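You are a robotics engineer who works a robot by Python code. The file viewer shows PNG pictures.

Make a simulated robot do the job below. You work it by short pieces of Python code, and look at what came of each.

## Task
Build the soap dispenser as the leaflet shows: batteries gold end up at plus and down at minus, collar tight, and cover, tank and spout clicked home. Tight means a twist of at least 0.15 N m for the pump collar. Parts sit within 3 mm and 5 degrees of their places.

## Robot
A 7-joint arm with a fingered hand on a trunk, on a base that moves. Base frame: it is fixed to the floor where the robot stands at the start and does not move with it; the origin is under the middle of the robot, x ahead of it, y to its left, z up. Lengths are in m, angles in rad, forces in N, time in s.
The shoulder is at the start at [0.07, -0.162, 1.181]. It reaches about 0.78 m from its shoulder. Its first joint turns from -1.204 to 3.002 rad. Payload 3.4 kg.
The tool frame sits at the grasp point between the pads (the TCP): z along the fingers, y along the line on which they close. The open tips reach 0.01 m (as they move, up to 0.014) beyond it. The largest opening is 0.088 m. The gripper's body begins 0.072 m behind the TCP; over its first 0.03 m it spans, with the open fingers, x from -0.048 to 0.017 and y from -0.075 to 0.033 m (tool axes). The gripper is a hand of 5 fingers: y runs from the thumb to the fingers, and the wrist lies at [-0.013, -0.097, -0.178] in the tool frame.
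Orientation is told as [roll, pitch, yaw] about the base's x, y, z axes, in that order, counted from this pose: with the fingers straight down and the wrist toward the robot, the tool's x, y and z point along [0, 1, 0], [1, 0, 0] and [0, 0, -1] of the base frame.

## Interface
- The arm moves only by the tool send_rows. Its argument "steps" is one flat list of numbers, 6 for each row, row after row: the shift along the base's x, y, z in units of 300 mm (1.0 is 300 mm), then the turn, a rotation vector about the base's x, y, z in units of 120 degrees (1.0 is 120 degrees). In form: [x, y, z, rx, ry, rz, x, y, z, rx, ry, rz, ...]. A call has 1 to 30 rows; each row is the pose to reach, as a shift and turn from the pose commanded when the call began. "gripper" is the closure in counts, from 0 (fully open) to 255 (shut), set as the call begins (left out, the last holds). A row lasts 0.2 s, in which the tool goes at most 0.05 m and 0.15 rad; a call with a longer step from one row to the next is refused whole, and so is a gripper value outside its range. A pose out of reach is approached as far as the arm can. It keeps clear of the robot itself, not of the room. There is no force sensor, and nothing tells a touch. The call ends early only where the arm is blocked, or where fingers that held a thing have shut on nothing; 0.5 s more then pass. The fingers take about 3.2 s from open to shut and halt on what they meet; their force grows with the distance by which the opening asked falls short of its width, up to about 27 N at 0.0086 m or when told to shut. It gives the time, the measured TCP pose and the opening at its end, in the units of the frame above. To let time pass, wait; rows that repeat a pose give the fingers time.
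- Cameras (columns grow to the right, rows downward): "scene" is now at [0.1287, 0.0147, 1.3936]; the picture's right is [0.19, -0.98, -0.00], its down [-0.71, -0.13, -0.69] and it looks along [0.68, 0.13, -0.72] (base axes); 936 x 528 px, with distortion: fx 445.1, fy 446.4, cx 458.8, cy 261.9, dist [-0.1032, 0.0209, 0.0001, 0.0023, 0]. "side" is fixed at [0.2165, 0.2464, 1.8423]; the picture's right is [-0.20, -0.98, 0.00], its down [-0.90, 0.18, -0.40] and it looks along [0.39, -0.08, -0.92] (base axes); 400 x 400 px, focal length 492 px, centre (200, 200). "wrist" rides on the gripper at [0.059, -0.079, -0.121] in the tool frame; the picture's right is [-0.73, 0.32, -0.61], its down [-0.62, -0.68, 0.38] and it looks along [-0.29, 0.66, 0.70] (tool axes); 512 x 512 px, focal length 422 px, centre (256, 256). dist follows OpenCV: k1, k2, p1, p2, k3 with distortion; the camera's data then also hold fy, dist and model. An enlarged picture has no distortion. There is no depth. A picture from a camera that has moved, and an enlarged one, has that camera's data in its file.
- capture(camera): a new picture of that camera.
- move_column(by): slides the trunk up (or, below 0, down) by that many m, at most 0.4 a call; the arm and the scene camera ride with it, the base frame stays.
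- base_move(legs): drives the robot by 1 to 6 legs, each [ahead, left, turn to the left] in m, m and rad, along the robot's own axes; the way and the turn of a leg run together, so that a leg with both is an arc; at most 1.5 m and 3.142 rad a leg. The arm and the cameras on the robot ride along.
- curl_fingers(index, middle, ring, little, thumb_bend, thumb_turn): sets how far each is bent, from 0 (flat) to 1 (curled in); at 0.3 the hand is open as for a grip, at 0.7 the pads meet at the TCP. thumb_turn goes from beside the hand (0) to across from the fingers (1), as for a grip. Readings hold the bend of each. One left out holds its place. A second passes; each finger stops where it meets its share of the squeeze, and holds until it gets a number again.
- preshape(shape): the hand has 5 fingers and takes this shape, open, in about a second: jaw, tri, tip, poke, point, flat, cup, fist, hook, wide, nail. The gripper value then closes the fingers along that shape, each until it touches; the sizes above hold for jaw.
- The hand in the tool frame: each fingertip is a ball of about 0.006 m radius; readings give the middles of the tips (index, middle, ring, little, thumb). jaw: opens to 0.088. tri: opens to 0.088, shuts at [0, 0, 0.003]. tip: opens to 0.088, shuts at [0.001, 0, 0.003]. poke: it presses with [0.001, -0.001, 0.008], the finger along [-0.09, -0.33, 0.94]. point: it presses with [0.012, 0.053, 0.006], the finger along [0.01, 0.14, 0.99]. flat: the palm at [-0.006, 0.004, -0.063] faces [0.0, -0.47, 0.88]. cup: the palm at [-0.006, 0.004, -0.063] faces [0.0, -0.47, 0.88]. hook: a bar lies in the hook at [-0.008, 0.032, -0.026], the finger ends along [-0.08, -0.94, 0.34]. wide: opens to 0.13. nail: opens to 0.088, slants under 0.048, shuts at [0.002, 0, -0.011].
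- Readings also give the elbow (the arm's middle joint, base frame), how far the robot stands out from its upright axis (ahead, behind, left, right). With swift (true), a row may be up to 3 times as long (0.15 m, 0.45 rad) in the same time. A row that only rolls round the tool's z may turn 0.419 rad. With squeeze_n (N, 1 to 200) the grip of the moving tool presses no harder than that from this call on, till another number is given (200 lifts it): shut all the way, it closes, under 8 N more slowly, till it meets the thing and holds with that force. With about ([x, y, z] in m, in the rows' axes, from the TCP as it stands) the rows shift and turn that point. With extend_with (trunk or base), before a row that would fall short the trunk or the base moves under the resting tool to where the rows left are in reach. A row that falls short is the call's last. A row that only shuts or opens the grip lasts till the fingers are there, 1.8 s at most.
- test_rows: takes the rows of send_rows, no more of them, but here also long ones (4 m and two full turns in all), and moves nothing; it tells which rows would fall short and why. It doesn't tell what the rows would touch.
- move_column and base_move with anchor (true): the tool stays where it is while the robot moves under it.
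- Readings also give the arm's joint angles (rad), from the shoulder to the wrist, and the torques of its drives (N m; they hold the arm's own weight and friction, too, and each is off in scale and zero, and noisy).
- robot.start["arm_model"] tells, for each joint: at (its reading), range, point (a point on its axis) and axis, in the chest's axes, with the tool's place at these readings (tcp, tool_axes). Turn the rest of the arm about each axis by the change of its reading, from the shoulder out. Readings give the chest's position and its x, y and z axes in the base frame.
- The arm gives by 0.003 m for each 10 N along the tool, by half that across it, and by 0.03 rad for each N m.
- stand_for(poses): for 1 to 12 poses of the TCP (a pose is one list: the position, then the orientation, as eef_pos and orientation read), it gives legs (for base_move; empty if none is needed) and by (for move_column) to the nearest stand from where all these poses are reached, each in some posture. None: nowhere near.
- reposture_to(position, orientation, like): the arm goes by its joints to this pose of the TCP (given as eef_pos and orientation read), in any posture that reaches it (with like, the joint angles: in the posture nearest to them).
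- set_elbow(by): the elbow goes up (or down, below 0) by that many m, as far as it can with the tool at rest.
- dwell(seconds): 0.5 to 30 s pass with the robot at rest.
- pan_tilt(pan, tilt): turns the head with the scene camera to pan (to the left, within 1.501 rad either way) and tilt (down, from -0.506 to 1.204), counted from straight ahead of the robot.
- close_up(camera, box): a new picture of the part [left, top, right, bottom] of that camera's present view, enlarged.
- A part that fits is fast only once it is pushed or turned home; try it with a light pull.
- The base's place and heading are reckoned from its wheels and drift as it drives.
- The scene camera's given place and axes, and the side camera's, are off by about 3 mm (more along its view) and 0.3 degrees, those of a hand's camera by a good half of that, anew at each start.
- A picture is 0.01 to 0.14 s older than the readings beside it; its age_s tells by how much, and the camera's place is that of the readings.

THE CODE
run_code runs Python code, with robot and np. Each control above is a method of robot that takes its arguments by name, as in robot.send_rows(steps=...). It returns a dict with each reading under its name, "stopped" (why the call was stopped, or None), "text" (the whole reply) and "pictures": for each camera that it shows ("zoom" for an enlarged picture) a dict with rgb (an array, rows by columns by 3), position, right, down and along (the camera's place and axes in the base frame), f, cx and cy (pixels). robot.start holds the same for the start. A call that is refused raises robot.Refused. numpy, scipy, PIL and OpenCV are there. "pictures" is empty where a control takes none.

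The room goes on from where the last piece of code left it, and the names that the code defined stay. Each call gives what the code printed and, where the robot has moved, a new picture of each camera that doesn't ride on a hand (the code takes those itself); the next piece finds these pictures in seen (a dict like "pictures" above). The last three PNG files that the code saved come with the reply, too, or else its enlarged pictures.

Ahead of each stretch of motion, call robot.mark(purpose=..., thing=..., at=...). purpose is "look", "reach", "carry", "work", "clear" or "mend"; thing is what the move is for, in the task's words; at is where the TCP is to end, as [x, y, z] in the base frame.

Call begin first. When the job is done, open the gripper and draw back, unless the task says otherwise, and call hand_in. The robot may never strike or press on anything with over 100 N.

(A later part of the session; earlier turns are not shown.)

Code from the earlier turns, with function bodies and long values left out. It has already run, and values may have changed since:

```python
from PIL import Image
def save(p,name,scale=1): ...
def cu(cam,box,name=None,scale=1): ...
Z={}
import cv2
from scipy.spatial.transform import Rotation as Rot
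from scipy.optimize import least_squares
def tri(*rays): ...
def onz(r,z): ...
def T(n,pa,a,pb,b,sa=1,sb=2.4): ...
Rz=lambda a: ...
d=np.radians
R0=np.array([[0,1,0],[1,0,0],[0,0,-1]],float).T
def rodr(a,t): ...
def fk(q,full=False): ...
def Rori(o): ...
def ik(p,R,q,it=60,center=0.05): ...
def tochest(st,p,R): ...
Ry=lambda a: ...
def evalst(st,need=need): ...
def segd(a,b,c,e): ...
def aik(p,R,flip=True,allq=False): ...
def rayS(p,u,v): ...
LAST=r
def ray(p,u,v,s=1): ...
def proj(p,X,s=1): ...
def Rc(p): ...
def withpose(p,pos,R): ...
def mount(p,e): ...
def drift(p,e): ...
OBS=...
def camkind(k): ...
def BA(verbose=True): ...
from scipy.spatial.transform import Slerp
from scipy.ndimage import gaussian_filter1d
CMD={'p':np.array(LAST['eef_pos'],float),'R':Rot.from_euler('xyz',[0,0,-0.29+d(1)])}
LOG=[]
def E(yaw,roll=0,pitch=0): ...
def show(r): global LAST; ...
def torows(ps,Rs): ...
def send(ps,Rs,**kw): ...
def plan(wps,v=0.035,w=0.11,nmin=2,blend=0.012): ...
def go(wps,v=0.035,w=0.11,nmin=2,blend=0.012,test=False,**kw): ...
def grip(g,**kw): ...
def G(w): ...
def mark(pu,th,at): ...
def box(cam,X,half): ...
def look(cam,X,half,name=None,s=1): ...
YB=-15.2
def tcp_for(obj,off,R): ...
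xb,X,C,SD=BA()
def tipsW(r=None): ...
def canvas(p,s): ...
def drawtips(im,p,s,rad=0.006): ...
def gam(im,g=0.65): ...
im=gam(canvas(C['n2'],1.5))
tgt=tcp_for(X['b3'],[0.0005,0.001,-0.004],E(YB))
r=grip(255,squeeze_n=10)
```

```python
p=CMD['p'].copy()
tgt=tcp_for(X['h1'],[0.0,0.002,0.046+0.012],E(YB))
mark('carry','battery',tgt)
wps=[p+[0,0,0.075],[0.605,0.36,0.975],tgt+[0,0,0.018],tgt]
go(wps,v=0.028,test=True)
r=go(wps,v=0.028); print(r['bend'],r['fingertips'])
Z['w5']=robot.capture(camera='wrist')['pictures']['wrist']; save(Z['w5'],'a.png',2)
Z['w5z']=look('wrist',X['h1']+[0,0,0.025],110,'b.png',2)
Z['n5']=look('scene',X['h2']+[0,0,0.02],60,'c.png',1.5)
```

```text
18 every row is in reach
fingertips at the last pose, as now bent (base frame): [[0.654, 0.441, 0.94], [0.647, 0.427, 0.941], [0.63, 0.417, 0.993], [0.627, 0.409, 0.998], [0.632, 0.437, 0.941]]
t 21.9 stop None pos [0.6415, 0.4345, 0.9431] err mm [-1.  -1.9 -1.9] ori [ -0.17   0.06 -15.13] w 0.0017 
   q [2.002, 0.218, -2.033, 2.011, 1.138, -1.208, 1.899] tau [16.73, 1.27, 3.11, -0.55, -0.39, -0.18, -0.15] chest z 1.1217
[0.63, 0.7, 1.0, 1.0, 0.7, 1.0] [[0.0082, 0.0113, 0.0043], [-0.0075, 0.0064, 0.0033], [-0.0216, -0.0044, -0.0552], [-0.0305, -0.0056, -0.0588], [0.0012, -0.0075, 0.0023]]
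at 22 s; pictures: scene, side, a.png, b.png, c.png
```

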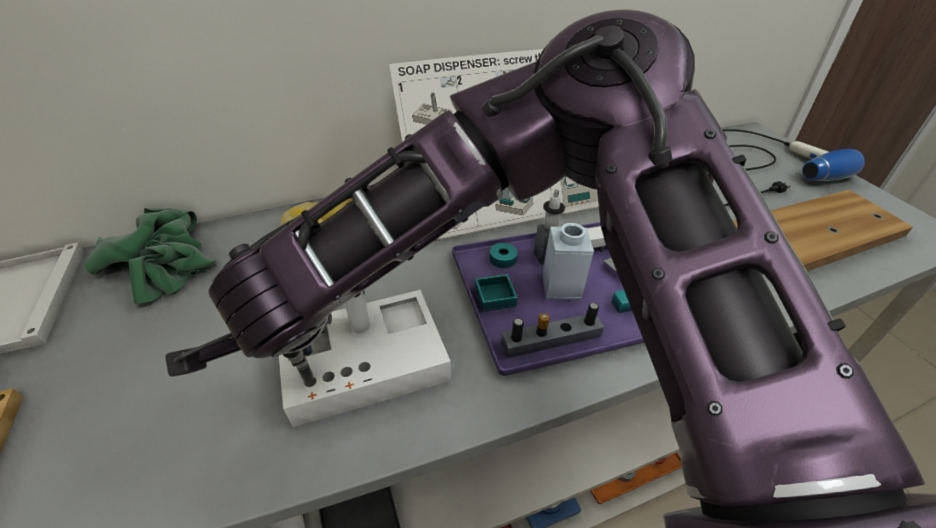

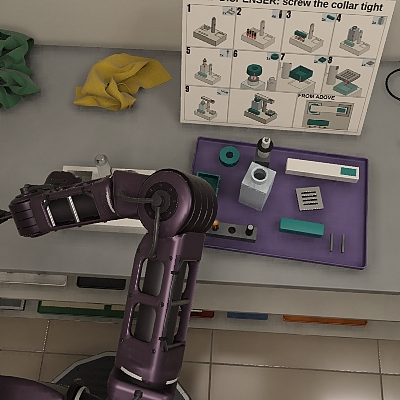

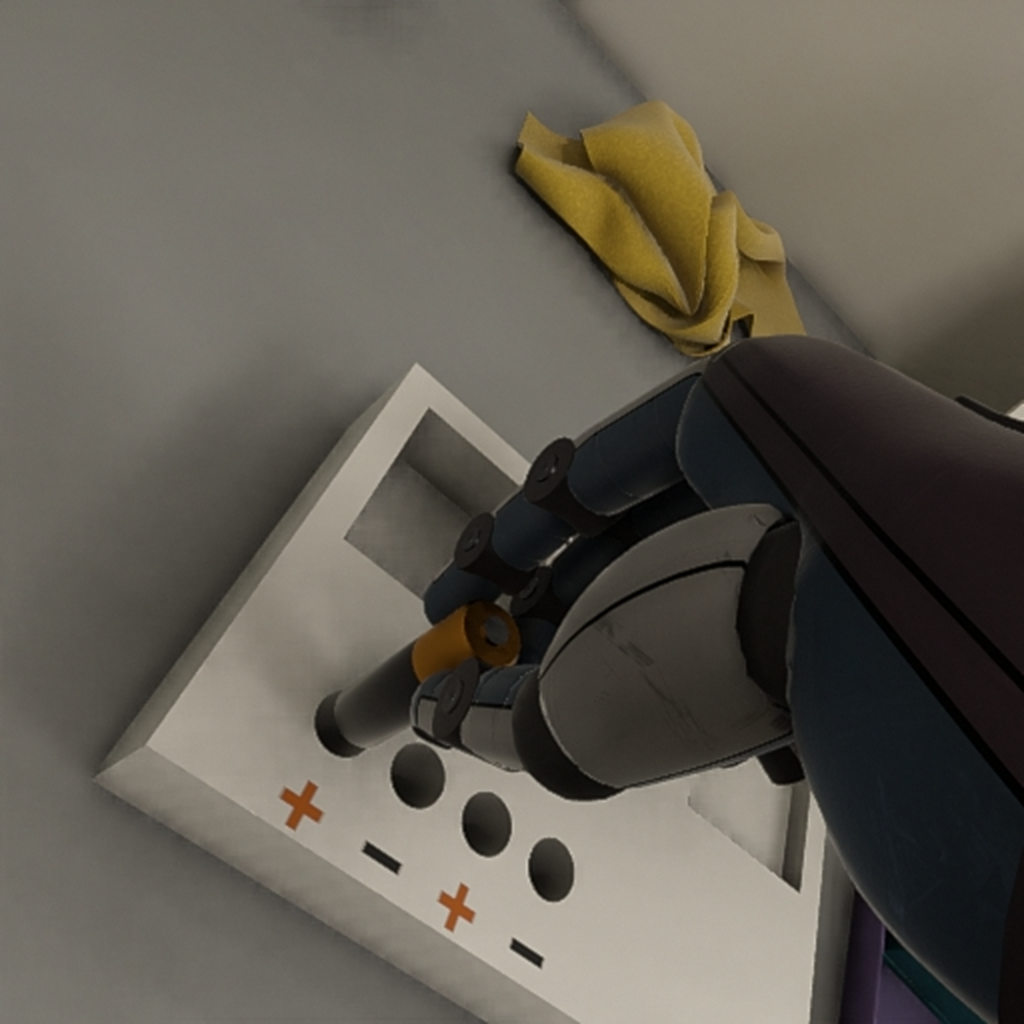

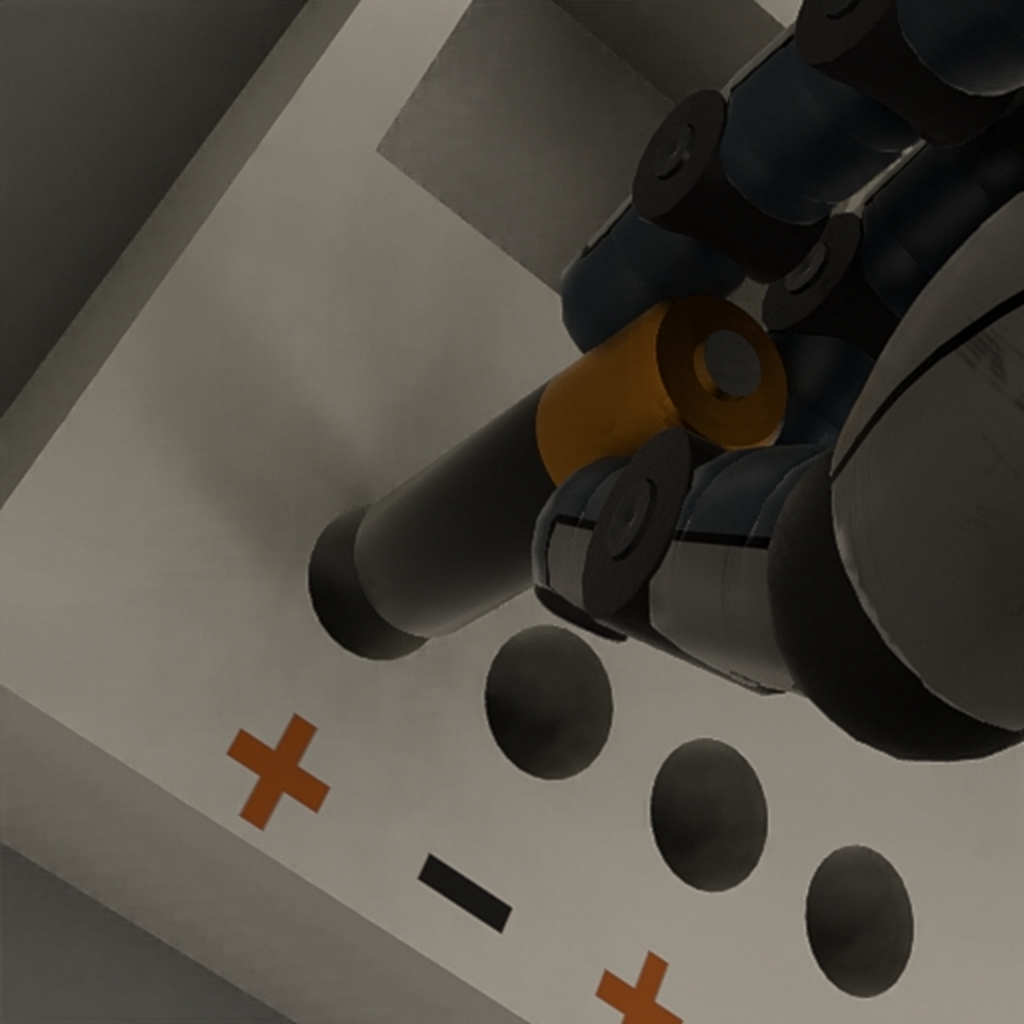

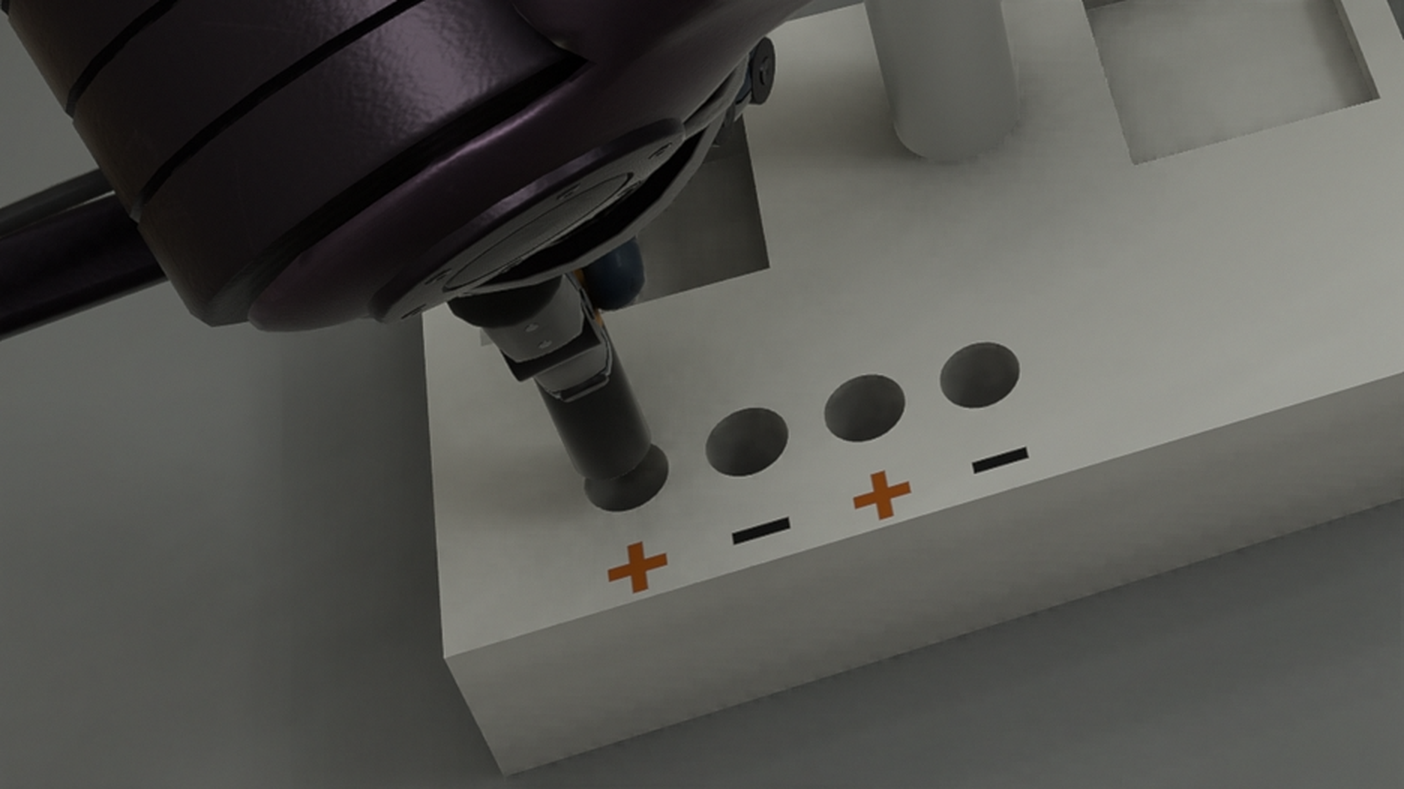

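```python
from scipy.ndimage import map_coordinates, gaussian_filter
OBS['w5']=(2,dict(FL=(146,745),BL=(416,363),tFL=(343,538),tBL=(428,407),h2=(417,775),h3=(487,824),h4=(551,869),FLb=(93,778),dFR=(800,893),dFL=(688,803)))
OBS['n5']=(1.5,dict(FL=(444,657),FLb=(506,776),h2=(747,441),h3=(864,408),h4=(979,375),tFR=(769,267),dFL=(1135,164),dFR=(1379,98)))
xb,X,C,SD=BA()
EW=xb[12:18].copy(); ES=xb[6:12].copy(); ET=xb[0:6].copy(); DR=xb[18:21].copy()
def cal(p,kind): return {'w':lambda:mount(p,EW),'n':lambda:mount(p,ES),'t':lambda:drift(mount(p,ET),DR)}[kind]()
cB=(X['FL']+X['FR']+X['BR']+X['BL'])/4; e=X['FL']-X['FR']+X['BL']-X['BR']; yawB=np.arctan2(e[1],e[0])-np.pi/2; RB=Rz(yawB)
print(cB,np.degrees(yawB))
for n in ['FL','FR','BR','BL','tFL','tFR','tBR','tBL','dFL','dFR','dBR','dBL','h1','h2','h3','h4','peg','sh','tBLb','FLb']: print(n,np.round(RB.T@(X[n]-cB)*1e3,1),end='; ')
def line(a,b,n=14,pol=0,m=0.06):
    a=np.array(a,float);b=np.array(b,float);t=np.linspace(m,1-m,n)[:,None]
    return np.c_[a+(b-a)*t,np.tile((b-a)/np.linalg.norm(b-a),(n,1)),np.full(n,pol)]
def circ(c,r,n=28,pol=0,a0=0,a1=2*np.pi):
    t=a0+(np.arange(n)+0.5)/n*(a1-a0)
    return np.c_[c[0]+r*np.cos(t),c[1]+r*np.sin(t),np.full(n,c[2]),-np.sin(t),np.cos(t),0*t,np.full(n,pol)]
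def rect(cx,cy,hx,hy,z,n=14,pol=0):
    q=[(cx-hx,cy-hy,z),(cx+hx,cy-hy,z),(cx+hx,cy+hy,z),(cx-hx,cy+hy,z)]
    return np.vstack([line(q[i],q[(i+1)%4],n,pol) for i in range(4)])
def xf(M,R,t): return np.c_[M[:,:3]@R.T+t,M[:,3:6]@R.T,M[:,6]]
IMC={}
def getim(p):
    k=id(p['rgb'])
    if k not in IMC: IMC[k]=(p['rgb'],gaussian_filter(255*(np.asarray(p['rgb'],float)/255)**0.7,(0.8,0.8,0)))
    return IMC[k][1]
def match(p,M,rng_,thr=2.0):
    # pol +1: brighter on the left of the tangent as seen from the camera (inside of a ccw loop)
    im=getim(p); u=proj(p,M[:,:3]); t=proj(p,M[:,:3]+1e-4*M[:,3:6])-u; t/=np.linalg.norm(t,axis=1)[:,None]+1e-12
    n=np.c_[t[:,1],-t[:,0]]; s=np.arange(-rng_-1,rng_+1.01,0.25); prof=0
    for o in(-1.5,0,1.5):
        q=u[:,None]+n[:,None]*s[None,:,None]+t[:,None]*o
        prof=prof+np.stack([map_coordinates(im[...,c],[q[...,1],q[...,0]],order=1,mode='nearest') for c in range(3)],-1)/3
    g3=(prof[:,4:]-prof[:,:-4]); ss=s[2:-2]
    g=np.sqrt((g3**2).mean(-1)); sg=np.sign(g3.sum(-1)); g=np.where((M[:,6:7]!=0)&(sg!=M[:,6:7]),0,g); g=gaussian_filter1d(g,1.5,axis=1)
    i=(g*np.exp(-0.5*(ss/rng_)**2)).argmax(1)
    for _ in range(3):
        i=np.clip(i,1,len(ss)-2); a=np.arange(len(u)); i=i+np.argmax(np.c_[g[a,i-1],g[a,i],g[a,i+1]],1)-1
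    gm=g[np.arange(len(u)),i]; H,W_=im.shape[:2]
    ok=(gm>thr)&(i>0)&(i<len(ss)-1)&(u[:,0]>3)&(u[:,0]<W_-4)&(u[:,1]>3)&(u[:,1]<H-4)
    return u+n*ss[i][:,None],n,ok
def efit(fun,x0,sig,ranges=(10,6,3,2),thr=2.0,extra=None):
    x=np.array(x0,float); x0=x.copy(); sig=np.array(sig,float)
    for rg in ranges:
        ms=[match(p,M,rg,thr) for p,M in fun(x)]
        def res(x): return np.concatenate([(((proj(p,M[:,:3])-m[0])*m[1]).sum(1))[m[2]] for (p,M),m in zip(fun(x),ms)])
        for it in range(5):
            r_=res(x); c=max(0.6,rg*0.6/(1+it)); w=1/(1+(r_/c)**2)
            sol=least_squares(lambda y:np.r_[res(y)*w/0.7,(y-x0)/sig,extra(y) if extra else []],x,x_scale=sig,max_nfev=6); x=sol.x
    r_=res(x); inl=np.abs(r_)<1
    return x,np.sqrt(np.diag(np.linalg.inv(sol.jac.T@sol.jac))),(int(inl.sum()),len(r_),round(float(np.sqrt(np.mean(r_[inl]**2))),2))
def overlay(p,M,name,s=2,crop=None):
    im=gam(canvas(p,s))
    for u in proj(p,M[:,:3],s):
        if np.all(np.abs(u)<5000): cv2.circle(im,(int(u[0]*16),int(u[1]*16)),20,(255,0,0),-1,cv2.LINE_AA,4)
    if crop: im=im[crop[1]:crop[3],crop[0]:crop[2]]
    if name: Image.fromarray(im).save(name)
    return im
def basemodel(b,holes=(0,1,2,3),tank=True,drip=True):
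    hx,hy,tx,ty,th,dx,dy,dh,bx,by,bp,br=b
    L=[rect(0,0,hx,hy,0,40,1)]
    if tank: L.append(rect(tx,ty,th,th,0,14,-1))
    if drip: L.append(rect(dx,dy,dh,dh,0,14,0))
    L+=[circ((bx,by-i*bp,0),br,24,-1) for i in holes]
    return np.vstack(L)
b0=np.array([66,101.2,28,63,27.7,28,-65.2,26.5,-38.8,67.2,22,7.6])*1e-3
ks=['t_base','s_base2','n_base','w5','n5','w5z']
C['w5z']=dict(C['w5'])|{k:Z['w5z'][k] for k in('rgb','f','cx','cy')}
gi=[0,1,2,3,4,3]
fun=lambda x:[(mount(C[k],x[12+6*g:18+6*g]),xf(basemodel(x[:12]),RB,cB)) for k,g in zip(ks,gi)]
x,sd,st_=efit(fun,np.r_[b0,np.zeros(30)],np.r_[[.001]*12,[.001,.001,.001,.002,.002,.002]*5],ranges=(6,3,2))
BP=x[:12]; print('\n',BP*1e3,st_)
F=fun(x); overlay(*F[5],'a.png'); overlay(*F[4],'b.png',1.5)
```

```text
rms 0.8793649630130763
side [-2.6031  0.338  -0.665   1.0762 -1.337  -2.4753] 
scene [-0.3861  1.255   0.4564 -0.7032 -2.4398 -5.9652] 
wrist [ 0.8043  0.4768 -0.1239 -0.1272 -3.1284 -1.4567] [1.4977 1.443  2.0984 1.7186 2.0598 1.7985] 
drift [-6.3812 -0.1448 -4.5076]
[0.6639 0.3605 0.8868] -15.087779571441379
FL [-66. 101.  -0.]; FR [ -65.9 -101.2    0.1]; BR [  65.9 -101.     0.2]; BL [ 66.  101.1  -0.3]; tFL [ 0.7 90.7 -0.2]; tFR [ 0.4 35.4  0.3]; tBR [55.6 35.4 -0.2]; tBL [55.7 90.7 -0.3]; dFL [  1.5 -38.9   0.4]; dFR [  1.7 -91.7   0.4]; dBR [ 54.5 -91.7  -0. ]; dBL [ 54.7 -38.4  -0.3]; h1 [-39.   67.2  -0. ]; h2 [-39.   45.    0.2]; h3 [-39.2  23.    0.3]; h4 [-39.    1.    0.1]; peg [ 28.1  -7.2 120.1]; sh [ 27.8  -7.3 108.7]; tBLb [ 55.8  90.4 -25.4]; FLb [-66.1 100.8 -41.6]; 
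 [ 66.1246 101.2136  28.0018  63.1186  27.6065  28.0082 -65.1225  26.6327 -39.0451  67.1317  22.0407   7.4943] (1683, 1711, 0.15)
at 22 s; pictures: a.png, b.png
```

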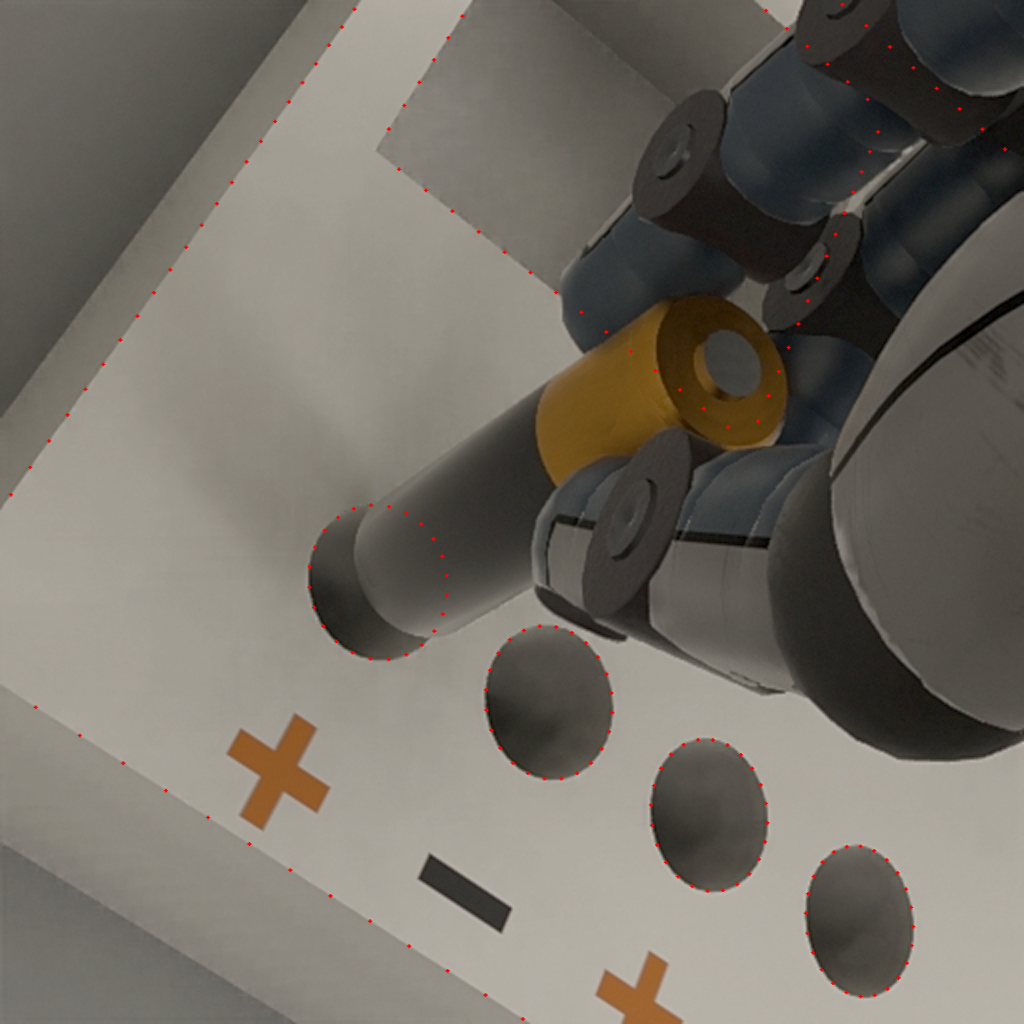

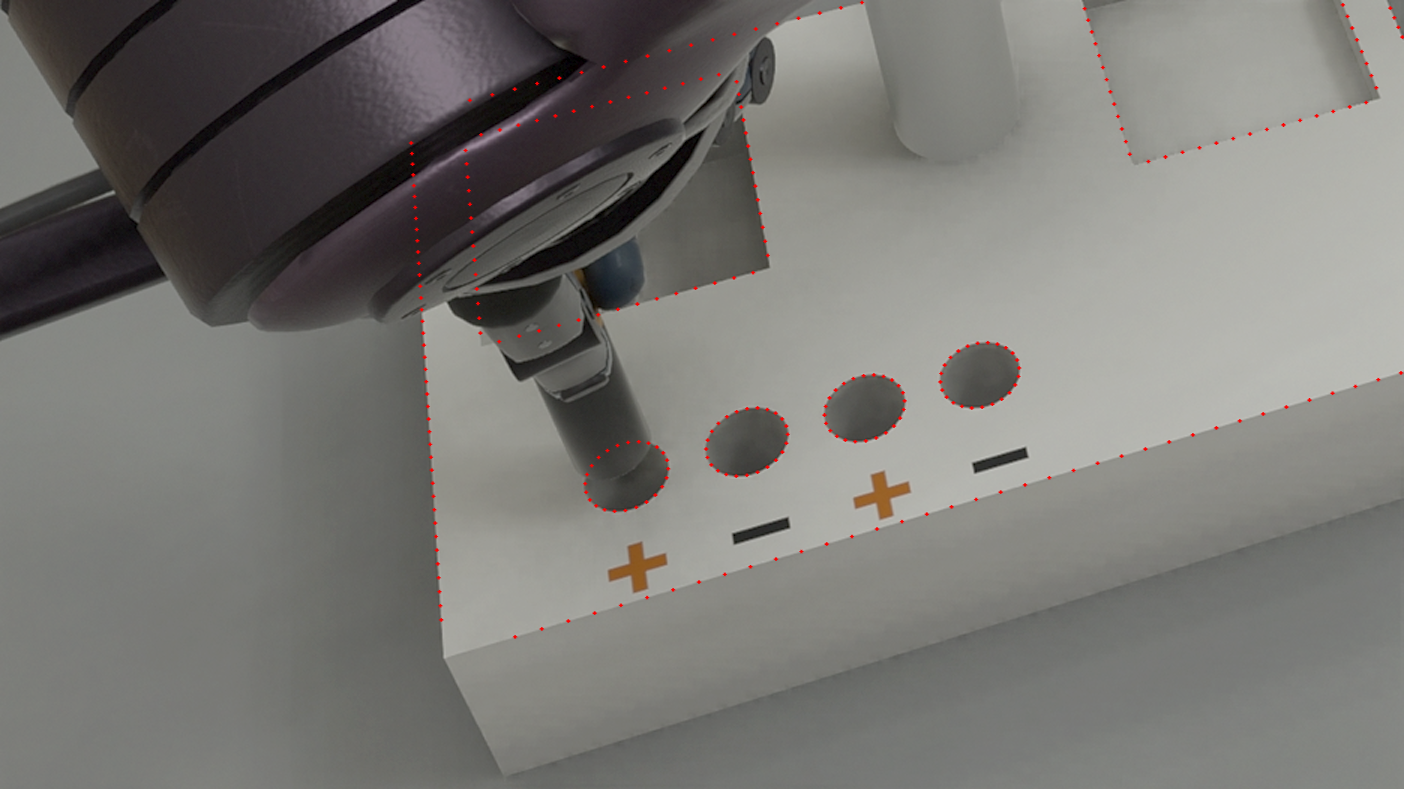

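```python
BP=np.array([66,101,28,63,27.55,28,-65,26.55,-39,67,22,7.5])*1e-3
def regis(ps,model=None,ranges=(14,8,4,2),sig=(.002,.004)):
    M=xf(basemodel(BP) if model is None else model,RB,cB)
    x,sd,st_=efit(lambda x:[(mount(p,x),M) for p in ps],np.zeros(6),[sig[0]]*3+[sig[1]]*3,ranges)
    print('regis',np.round(x*1e3,1),st_); return [mount(p,x) for p in ps]
def tiltR(a,b,yaw=0): return Rot.from_rotvec([a,b,0]).as_matrix()@Rz(yaw)
def cyl(p,R,t,r,z0,z1,n=20,pol=0):
    c=R.T@(p['position']-t); a=np.arctan2(c[1],c[0]); h=np.arccos(r/np.hypot(c[0],c[1]))
    q=lambda s,z:(r*np.cos(a+s*h),r*np.sin(a+s*h),z)
    return np.vstack([line(q(1,z0),q(1,z1),n,pol),line(q(-1,z1),q(-1,z0),n,pol)])
def arc(p,R,t,r,z,n=20,pol=0,far=False,span=1.4):
    c=R.T@(p['position']-t); a=np.arctan2(c[1],c[0])+(np.pi if far else 0); return circ((0,0,z),r,n,pol,a-span,a+span)
def batmodel(p,x,sh,top=True,up=True):
    R=RB@tiltR(x[3],x[4]); t=cB+RB@x[:3]; r,zg,rt,zt,rn,zn=sh
    L=[cyl(p,R,t,r,0.002,0.044 if top else 0.03,24),arc(p,R,t,r,0.001)]
    if top: L+=[arc(p,R,t,r,zg),circ((0,0,zt),rt),circ((0,0,zn),rn,20)]
    return xf(np.vstack(L),R,t)
w5,w5z=regis([cal(Z['w5'],'w'),cal(Z['w5z'],'w')]); n5,=regis([cal(Z['n5'],'n')])
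toB=lambda P_:RB.T@(np.array(P_)-cB)
bot=toB(tri(ray(w5z,424,560,2),ray(n5,611,447,1.5))[0]); top=toB(onz(ray(w5z,732,364,2),cB[2]+bot[2]+0.049)); print(bot,top)
x0=np.r_[bot-[0,0,0.001],-(top-bot)[1]/0.049,(top-bot)[0]/0.049,np.array([7.05,32.5,6,49,2.7,50])*1e-3]
fun=lambda x:[(w5z,batmodel(w5z,x,x[5:])),(n5,batmodel(n5,x,x[5:],False))]
x,sd,st_=efit(fun,x0,[.002]*3+[.05]*2+[.0003,.002,.0005,.001,.0003,.001],ranges=(8,5,3,2))
print(x*1e3,sd*1e3,st_); F=fun(x); overlay(*F[0],'a.png'); overlay(*F[1],'b.png',3,(900,500,1600,1100))
print('tcp in base',toB(LAST['eef_pos'])*1e3)
```

```text
regis [0.1 0.5 0.8 2.7 0.2 2.4] (388, 408, 0.24)
regis [-0.2  1.1  1.5  0.5 -0.3  0.5] (213, 221, 0.13)
[-0.0396  0.0675  0.0104] [-0.0354  0.0697  0.0594]
[-39.7679  67.4551   9.1104 -43.493   90.1101   7.0425  32.8287   6.2916  49.0748   2.7615  50.4131] [0.0792 0.0468 0.1247 2.287  4.3137 0.0218 0.2205 0.0362 0.2427 0.0309 0.2466] (164, 181, 0.35)
tcp in base [-40.8392  65.592   56.2964]
at 22 s; pictures: a.png, b.png
```

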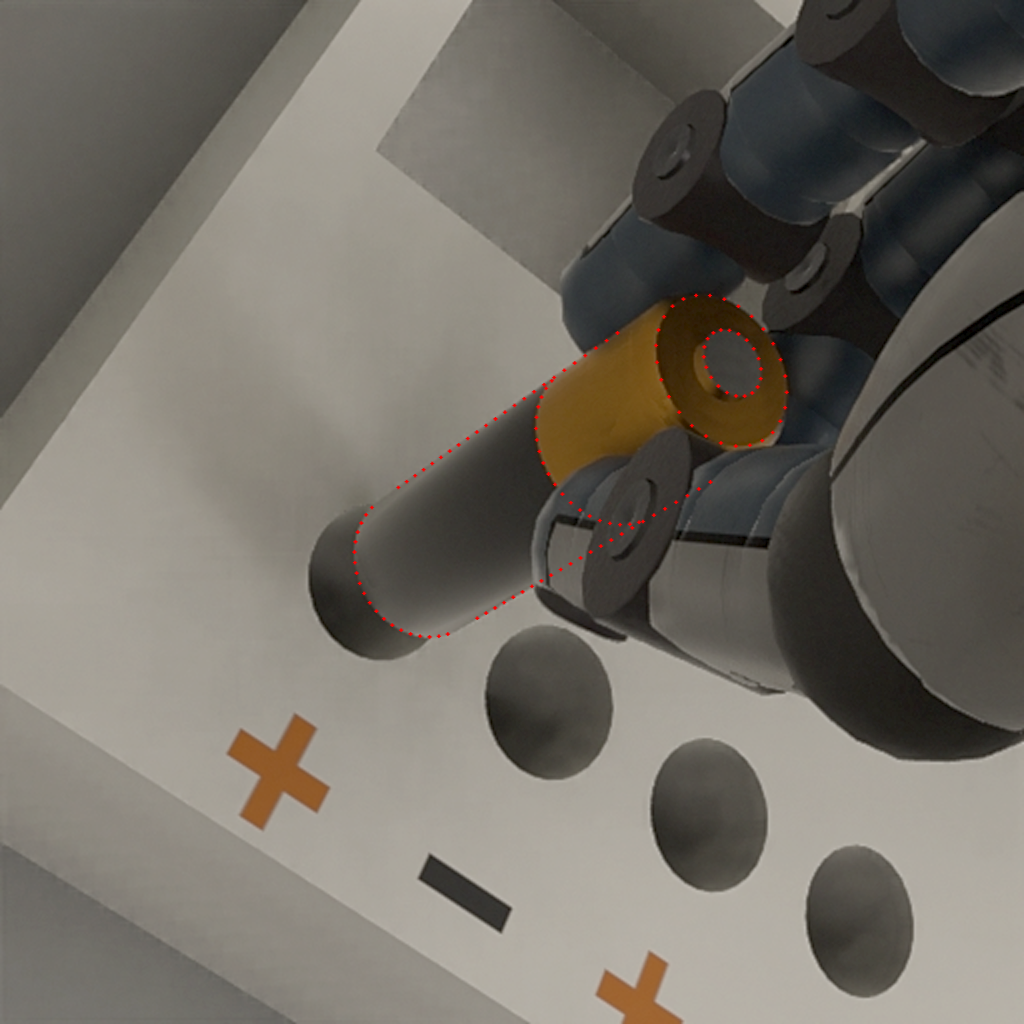

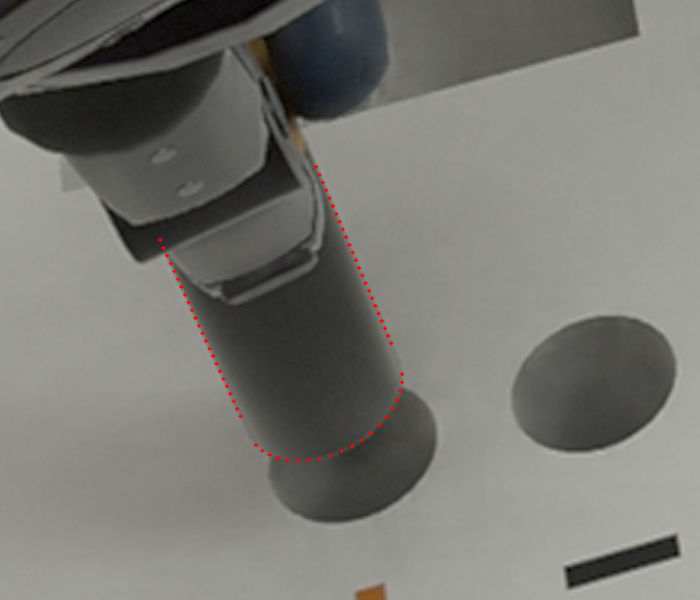

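```python
SHU=x[5:].copy(); xbat=x[:5].copy()
def align(cur,Rcur,goal,Rgoal=np.eye(3)):
    # cur, goal: part origin in dispenser frame; returns commanded pose
    dR=RB@Rgoal@Rcur.T@RB.T; tcp=np.array(LAST['eef_pos'])
    new=cB+RB@np.array(goal)+dR@(tcp-(cB+RB@np.array(cur)))
    return (CMD['p']+new-tcp,Rot.from_matrix(dR)*CMD['R'])
HOLE=[np.array([-0.039,0.067-0.022*i,0]) for i in range(4)]
def views(Pb,hw=110,hs=60,model=None,dz=0.025):
    Pw=cB+RB@np.array(Pb)
    a=cal(robot.capture(camera='wrist')['pictures']['wrist'],'w'); b=cal(look('wrist',Pw+[0,0,dz],hw),'w'); c_=cal(look('scene',Pw+[0,0,0.01],hs),'n')
    a,b=regis([a,b],model); c_,=regis([c_],model); return a,b,c_
def pair(F,name,Pw,s2=2.5):
    a=overlay(*F[0],None,1.6); b=overlay(*F[1],None,s2); u=proj(F[1][0],Pw,s2)[0].astype(int); H=a.shape[0]
    y0=int(np.clip(u[1]-H//2,0,b.shape[0]-H)); x0_=int(np.clip(u[0]-350,0,b.shape[1]-700))
    Image.fromarray(np.hstack([a,b[y0:y0+H,x0_:x0_+700]])).save(name)
def fitbat(x0,V,sh=None,free=False,ranges=(14,9,5,3,2)):
    sh=SHU if sh is None else sh
    fun=lambda x:[(V[1],batmodel(V[1],x,x[5:])),(V[2],batmodel(V[2],x,x[5:],False))]
    x,sd,st_=efit(fun,np.r_[x0,sh],[.003]*3+[.08]*2+([.0001,.002,.0005,.001,.0005,.001] if free else [2e-5]*6),ranges=ranges)
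    print('bat',np.round(x[:3]*1e3,2),'tilt deg',np.round(np.degrees(x[3:5]),1),np.round(x[5:]*1e3,1),st_); pair(fun(x),'a.png',cB+RB@x[:3]); return x
tg=align(xbat[:3],tiltR(*xbat[3:5]),HOLE[0]+[0,0,0.003])
mark('carry','battery',tg[0])
r=go([tg],nmin=4); print(r['fingertips'])
V=views(HOLE[0]); xbat=fitbat(np.r_[HOLE[0]+[0,0,0.003],0,0],V)
```

```text
t 23.2 stop None pos [0.6373, 0.4345, 0.9387] err mm [-1.2 -0.3  0.2] ori [  2.35  -5.27 -15.07] w 0.0015 
   q [2.007, 0.222, -2.086, 2.108, 0.97, -1.218, 2.07] tau [15.22, 0.45, 3.02, -0.94, -0.45, -0.24, -0.12] chest z 1.1222
[[0.0094, 0.0108, 0.004], [-0.0075, 0.0064, 0.0033], [-0.0216, -0.0044, -0.0552], [-0.0305, -0.0056, -0.0588], [0.0002, -0.0068, 0.0031]]
regis [-0.8  1.7  0.4  1.2  0.5  2.7] (371, 400, 0.23)
regis [-0.8  0.8  1.2  0.2  0.6 -0.1] (132, 147, 0.2)
bat [-40.07  67.57   3.9 ] tilt deg [1.  0.1] [ 7.1 32.8  6.3 49.1  2.8 50.4] (115, 139, 0.33)
at 23 s; pictures: scene, side, a.png
```

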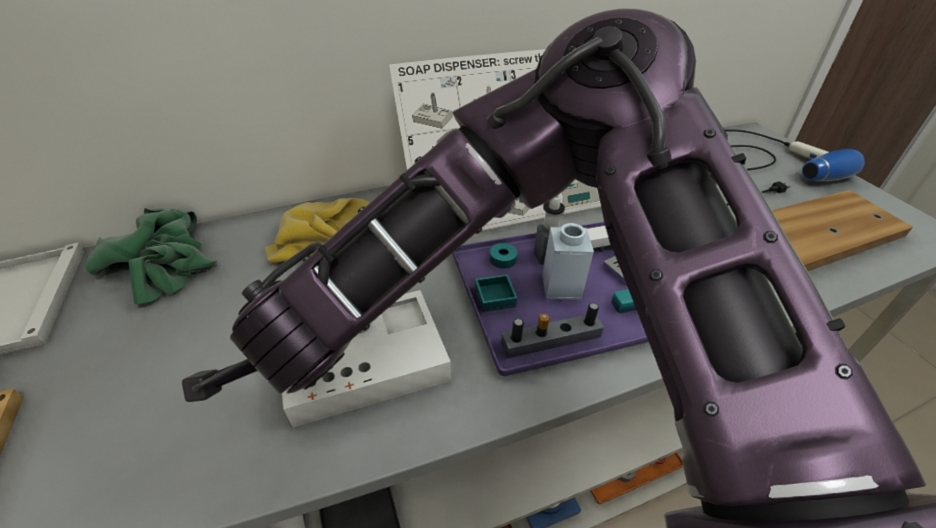

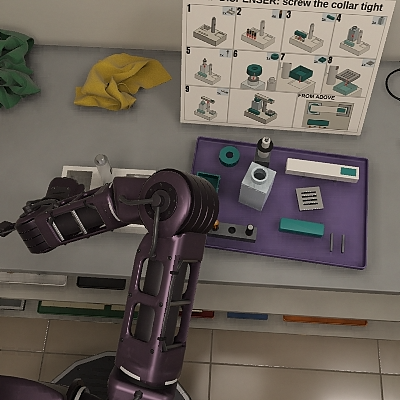

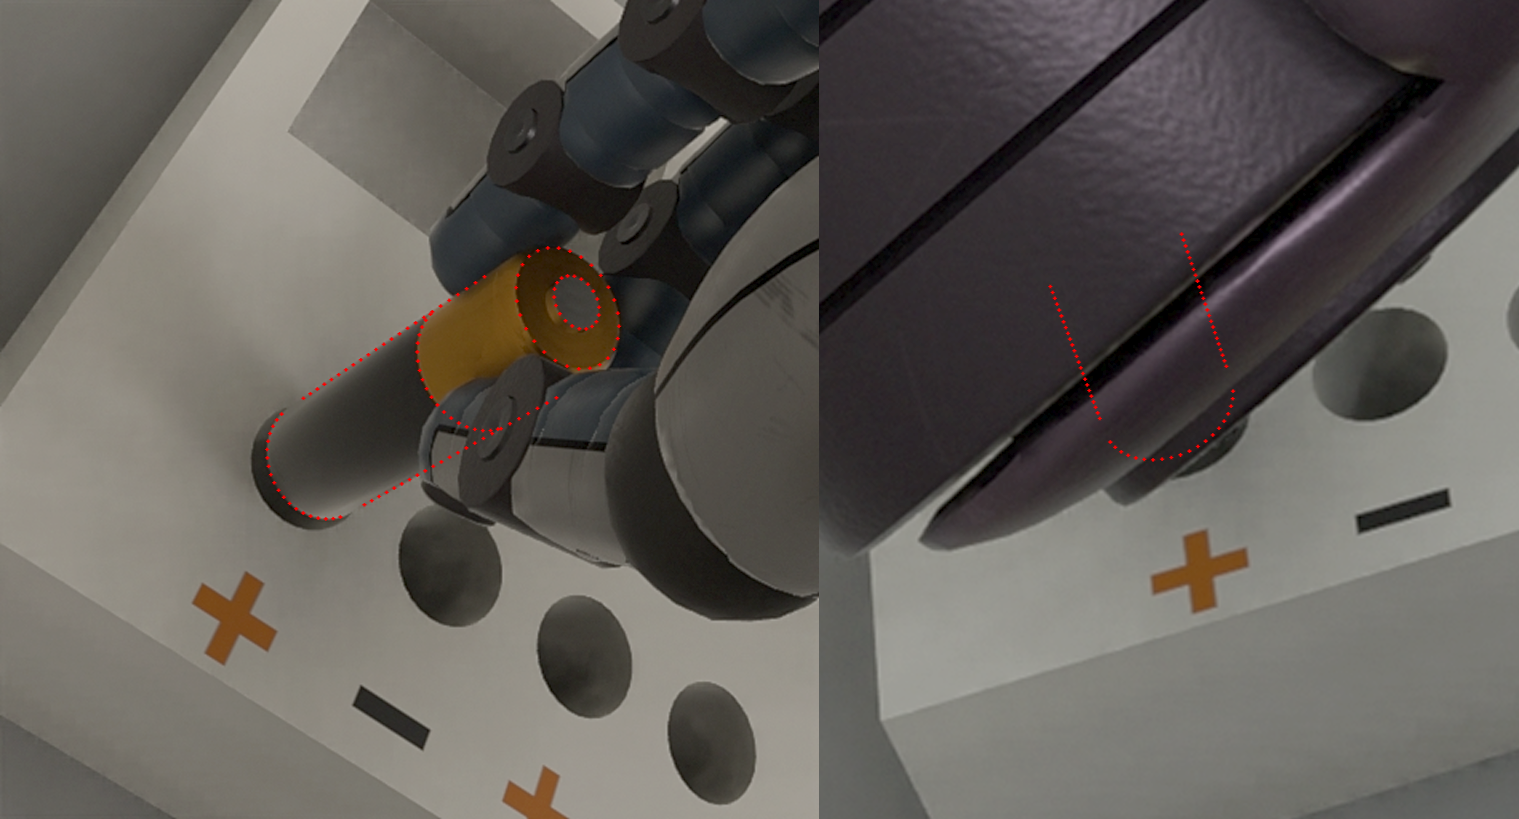

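```python
incam=lambda p,Pb:Rc(p).T@(cB+RB@np.array(Pb)-p['position'])
fromcam=lambda p,v:toB(p['position']+Rc(p)@v)
x5=np.array([-39.7679,67.4551,9.1104])*1e-3; R5=tiltR(-0.0435,0.0901)
v5=incam(w5z,x5); a5=Rc(w5z).T@RB@R5[:,2]
print(v5*1e3,incam(V[1],xbat[:3])*1e3, 'rigid prediction',fromcam(V[1],v5)*1e3, RB.T@Rc(V[1])@a5)
def fitbatw(p,v,a,sh,ranges=(10,6,3,2),sz=5e-5):
    x0=fromcam(p,v); ax=RB.T@Rc(p)@a
    fun=lambda x:[(p,batmodel(p,x,sh))]
    x,sd,st_=efit(fun,np.r_[x0,-ax[1],ax[0]],[.003,.003,sz,.08,.08],ranges=ranges)
    print('bat',np.round(x[:3]*1e3,2),'tilt deg',np.round(np.degrees(x[3:5]),1),st_); overlay(*fun(x)[0],'a.png',1.6); return x
xbat=fitbatw(V[1],v5,a5,SHU)
```

```text
[-33.0188  44.9575 184.977 ] [-33.6415  44.6501 184.705 ] rigid prediction [-39.9022  66.8444   3.9552] [-0.0044  0.0009  1.    ]
bat [-40.12  67.58   3.96] tilt deg [1.  0.1] (110, 120, 0.3)
at 23 s; pictures: a.png
```

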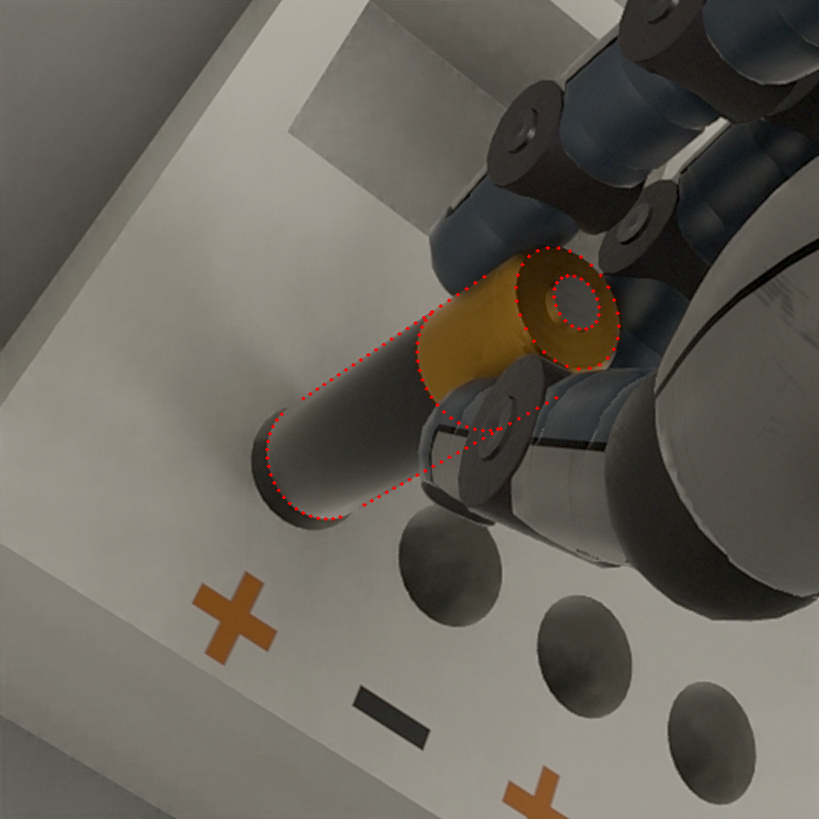

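```python
def keep(p,x):
    return incam(p,x[:3]),Rc(p).T@RB@tiltR(x[3],x[4])[:,2]
def wviews(Pb,hw=110,model=None,dz=0.025):
    a=cal(robot.capture(camera='wrist')['pictures']['wrist'],'w'); b=cal(look('wrist',cB+RB@np.array(Pb)+[0,0,dz],hw),'w')
    return regis([a,b],model)
vk,ak=keep(V[1],xbat)
t1=align(xbat[:3],tiltR(*xbat[3:5]),HOLE[0]+[0,0,0.002]); t2=align(xbat[:3],tiltR(*xbat[3:5]),HOLE[0]+[0,0,-0.004])
mark('carry','battery',t2[0])
r=go([t1,t2],v=0.003,blend=0); print(r['fingertips'])
V=wviews(HOLE[0]); xbat=fitbatw(V[1],vk,ak,SHU)
```

```text
t 24.5 stop None pos [0.639, 0.4337, 0.9312] err mm [-0.6 -1.1  0.6] ori [  1.32  -5.39 -15.07] w 0.0015 
   q [1.991, 0.206, -2.094, 2.093, 0.96, -1.225, 2.068] tau [15.38, 0.53, 3.0, -0.8, -0.57, -0.38, -0.02] chest z 1.1222
[[0.0094, 0.0108, 0.004], [-0.0075, 0.0064, 0.0033], [-0.0216, -0.0044, -0.0552], [-0.0305, -0.0056, -0.0588], [0.0002, -0.0068, 0.0031]]
regis [-1.5  1.   0.6  1.3  0.6  2.1] (348, 377, 0.23)
bat [-38.38  67.38  -3.24] tilt deg [-0.  0.] (92, 112, 0.26)
at 25 s; pictures: scene, side, a.png
```

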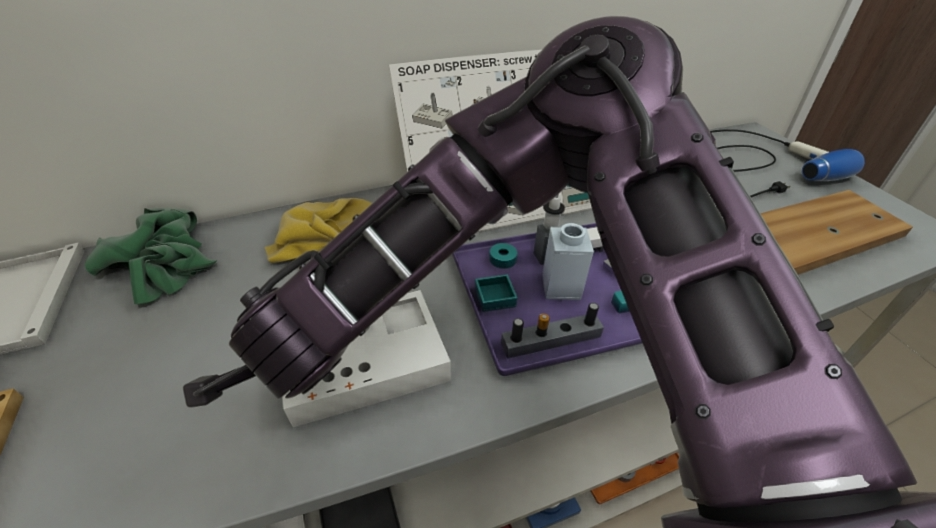

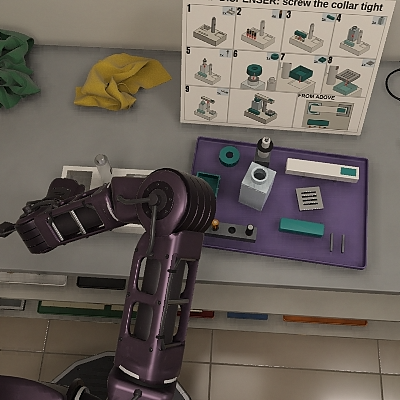

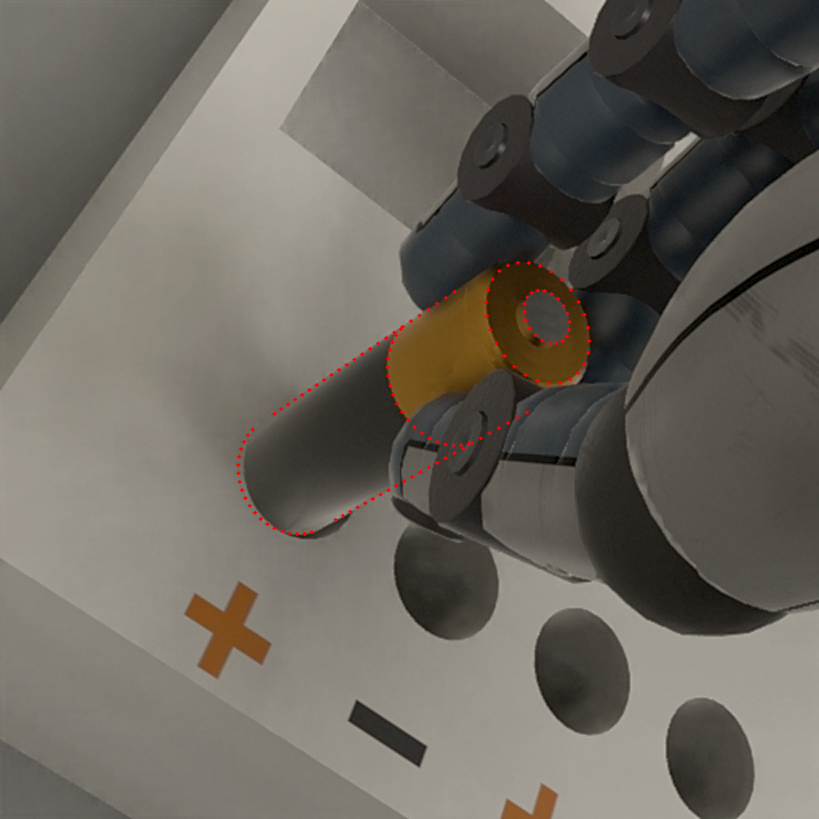

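```python
vk,ak=keep(V[1],xbat)
t2=align(xbat[:3],np.eye(3),HOLE[0]+[0,0,-0.033])
mark('carry','battery',t2[0])
r=go([t2],v=0.008); print(r['fingertips'])
V=wviews(HOLE[0],dz=0.01); xbat=fitbatw(V[1],vk,ak,SHU)
```

```text
t 25.9 stop None pos [0.6367, 0.4351, 0.9025] err mm [-2.2  0.5  1.7] ori [  1.49  -5.5  -15.01] w 0.0029 
   q [1.918, 0.192, -2.128, 2.084, 0.873, -1.241, 2.114] tau [13.2, 0.87, 1.99, -0.14, 0.05, 0.1, -0.15] chest z 1.1201
[[0.0092, 0.0117, 0.0039], [-0.0075, 0.0064, 0.0033], [-0.0216, -0.0044, -0.0552], [-0.0305, -0.0056, -0.0588], [0.0009, -0.0072, 0.0017]]
regis [-1.   0.9  1.3  0.7  0.5  4.7] (218, 246, 0.25)
bat [-39.25  66.74 -31.09] tilt deg [-0.7  0.9] (59, 80, 0.37)
at 26 s; pictures: scene, side, a.png
```

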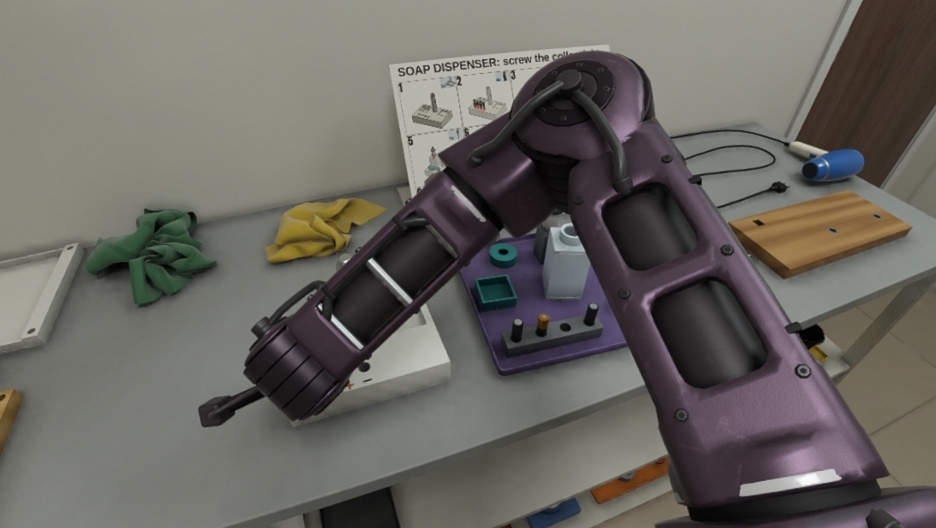

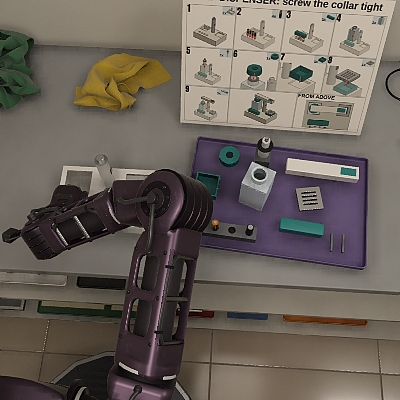

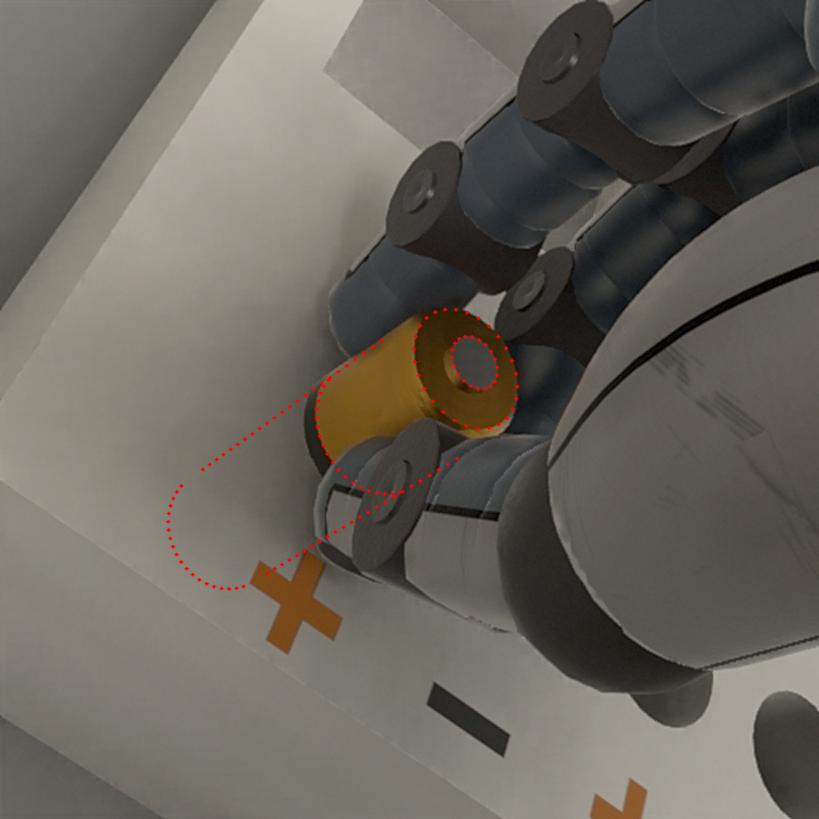

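```python
RBAT=E(YB,1.4,-5.0)
p=CMD['p'].copy()
mark('clear','battery',p+[0,0,0.05])
r=grip(G(0.030)); print(r['fingertips'])
tgt=tcp_for(X['b4'],[0.001,0.0005,-0.004],RBAT)
mark('reach','battery',tgt)
wps=[(p+[0,0,0.052],RBAT),[0.60,0.35,0.957],tgt+[0,0,0.05],tgt]
r=go(wps,v=0.03); print(r['fingertips'])
look('wrist',X['b4']-[0,0,0.01],110,'a.png',1.6)
nb=cal(look('scene',X['h2']+[0,0,0.01],60,'b.png',1.5),'n'); nb,=regis([nb])
Tw=lambda Pw,r=None:Rori((r or LAST)['orientation']).T@(np.array(Pw)-np.array((r or LAST)['eef_pos']))
print('b4 in tool',Tw(X['b4'])*1e3)
```

```text
t 27.4 stop None pos [0.6372, 0.4358, 0.9005] err mm [-1.7  1.2 -0.3] ori [  1.55  -5.27 -14.84] w 0.0335 
   q [1.915, 0.19, -2.129, 2.086, 0.871, -1.241, 2.115] tau [16.84, 0.76, 2.83, -0.4, -0.63, -0.6, -0.08] chest z 1.1199
[[0.0066, 0.0208, 0.0034], [-0.0078, 0.0202, 0.0033], [-0.0204, -0.0053, -0.0476], [-0.0307, -0.0074, -0.0518], [-0.0002, -0.0259, 0.002]]
t 31.5 stop None pos [0.527, 0.0788, 0.8996] err mm [ 0.6  0.8 -0.5] ori [  1.09  -5.16 -15.01] w 0.0298 
   q [1.96, 1.499, -2.176, 2.101, 0.958, -0.785, 0.845] tau [7.87, -2.62, 3.68, 0.6, -0.34, 0.32, -0.07] chest z 1.1206
[[0.0066, 0.0208, 0.0034], [-0.0078, 0.0202, 0.0033], [-0.0212, -0.0062, -0.0462], [-0.0307, -0.0074, -0.0518], [-0.0003, -0.021, 0.0027]]
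regis [-0.1  1.4  1.5  1.1 -0.5  0.8] (262, 265, 0.12)
b4 in tool [ 0.0905  0.202  -4.5814]
at 32 s; pictures: scene, side, a.png, b.png
```

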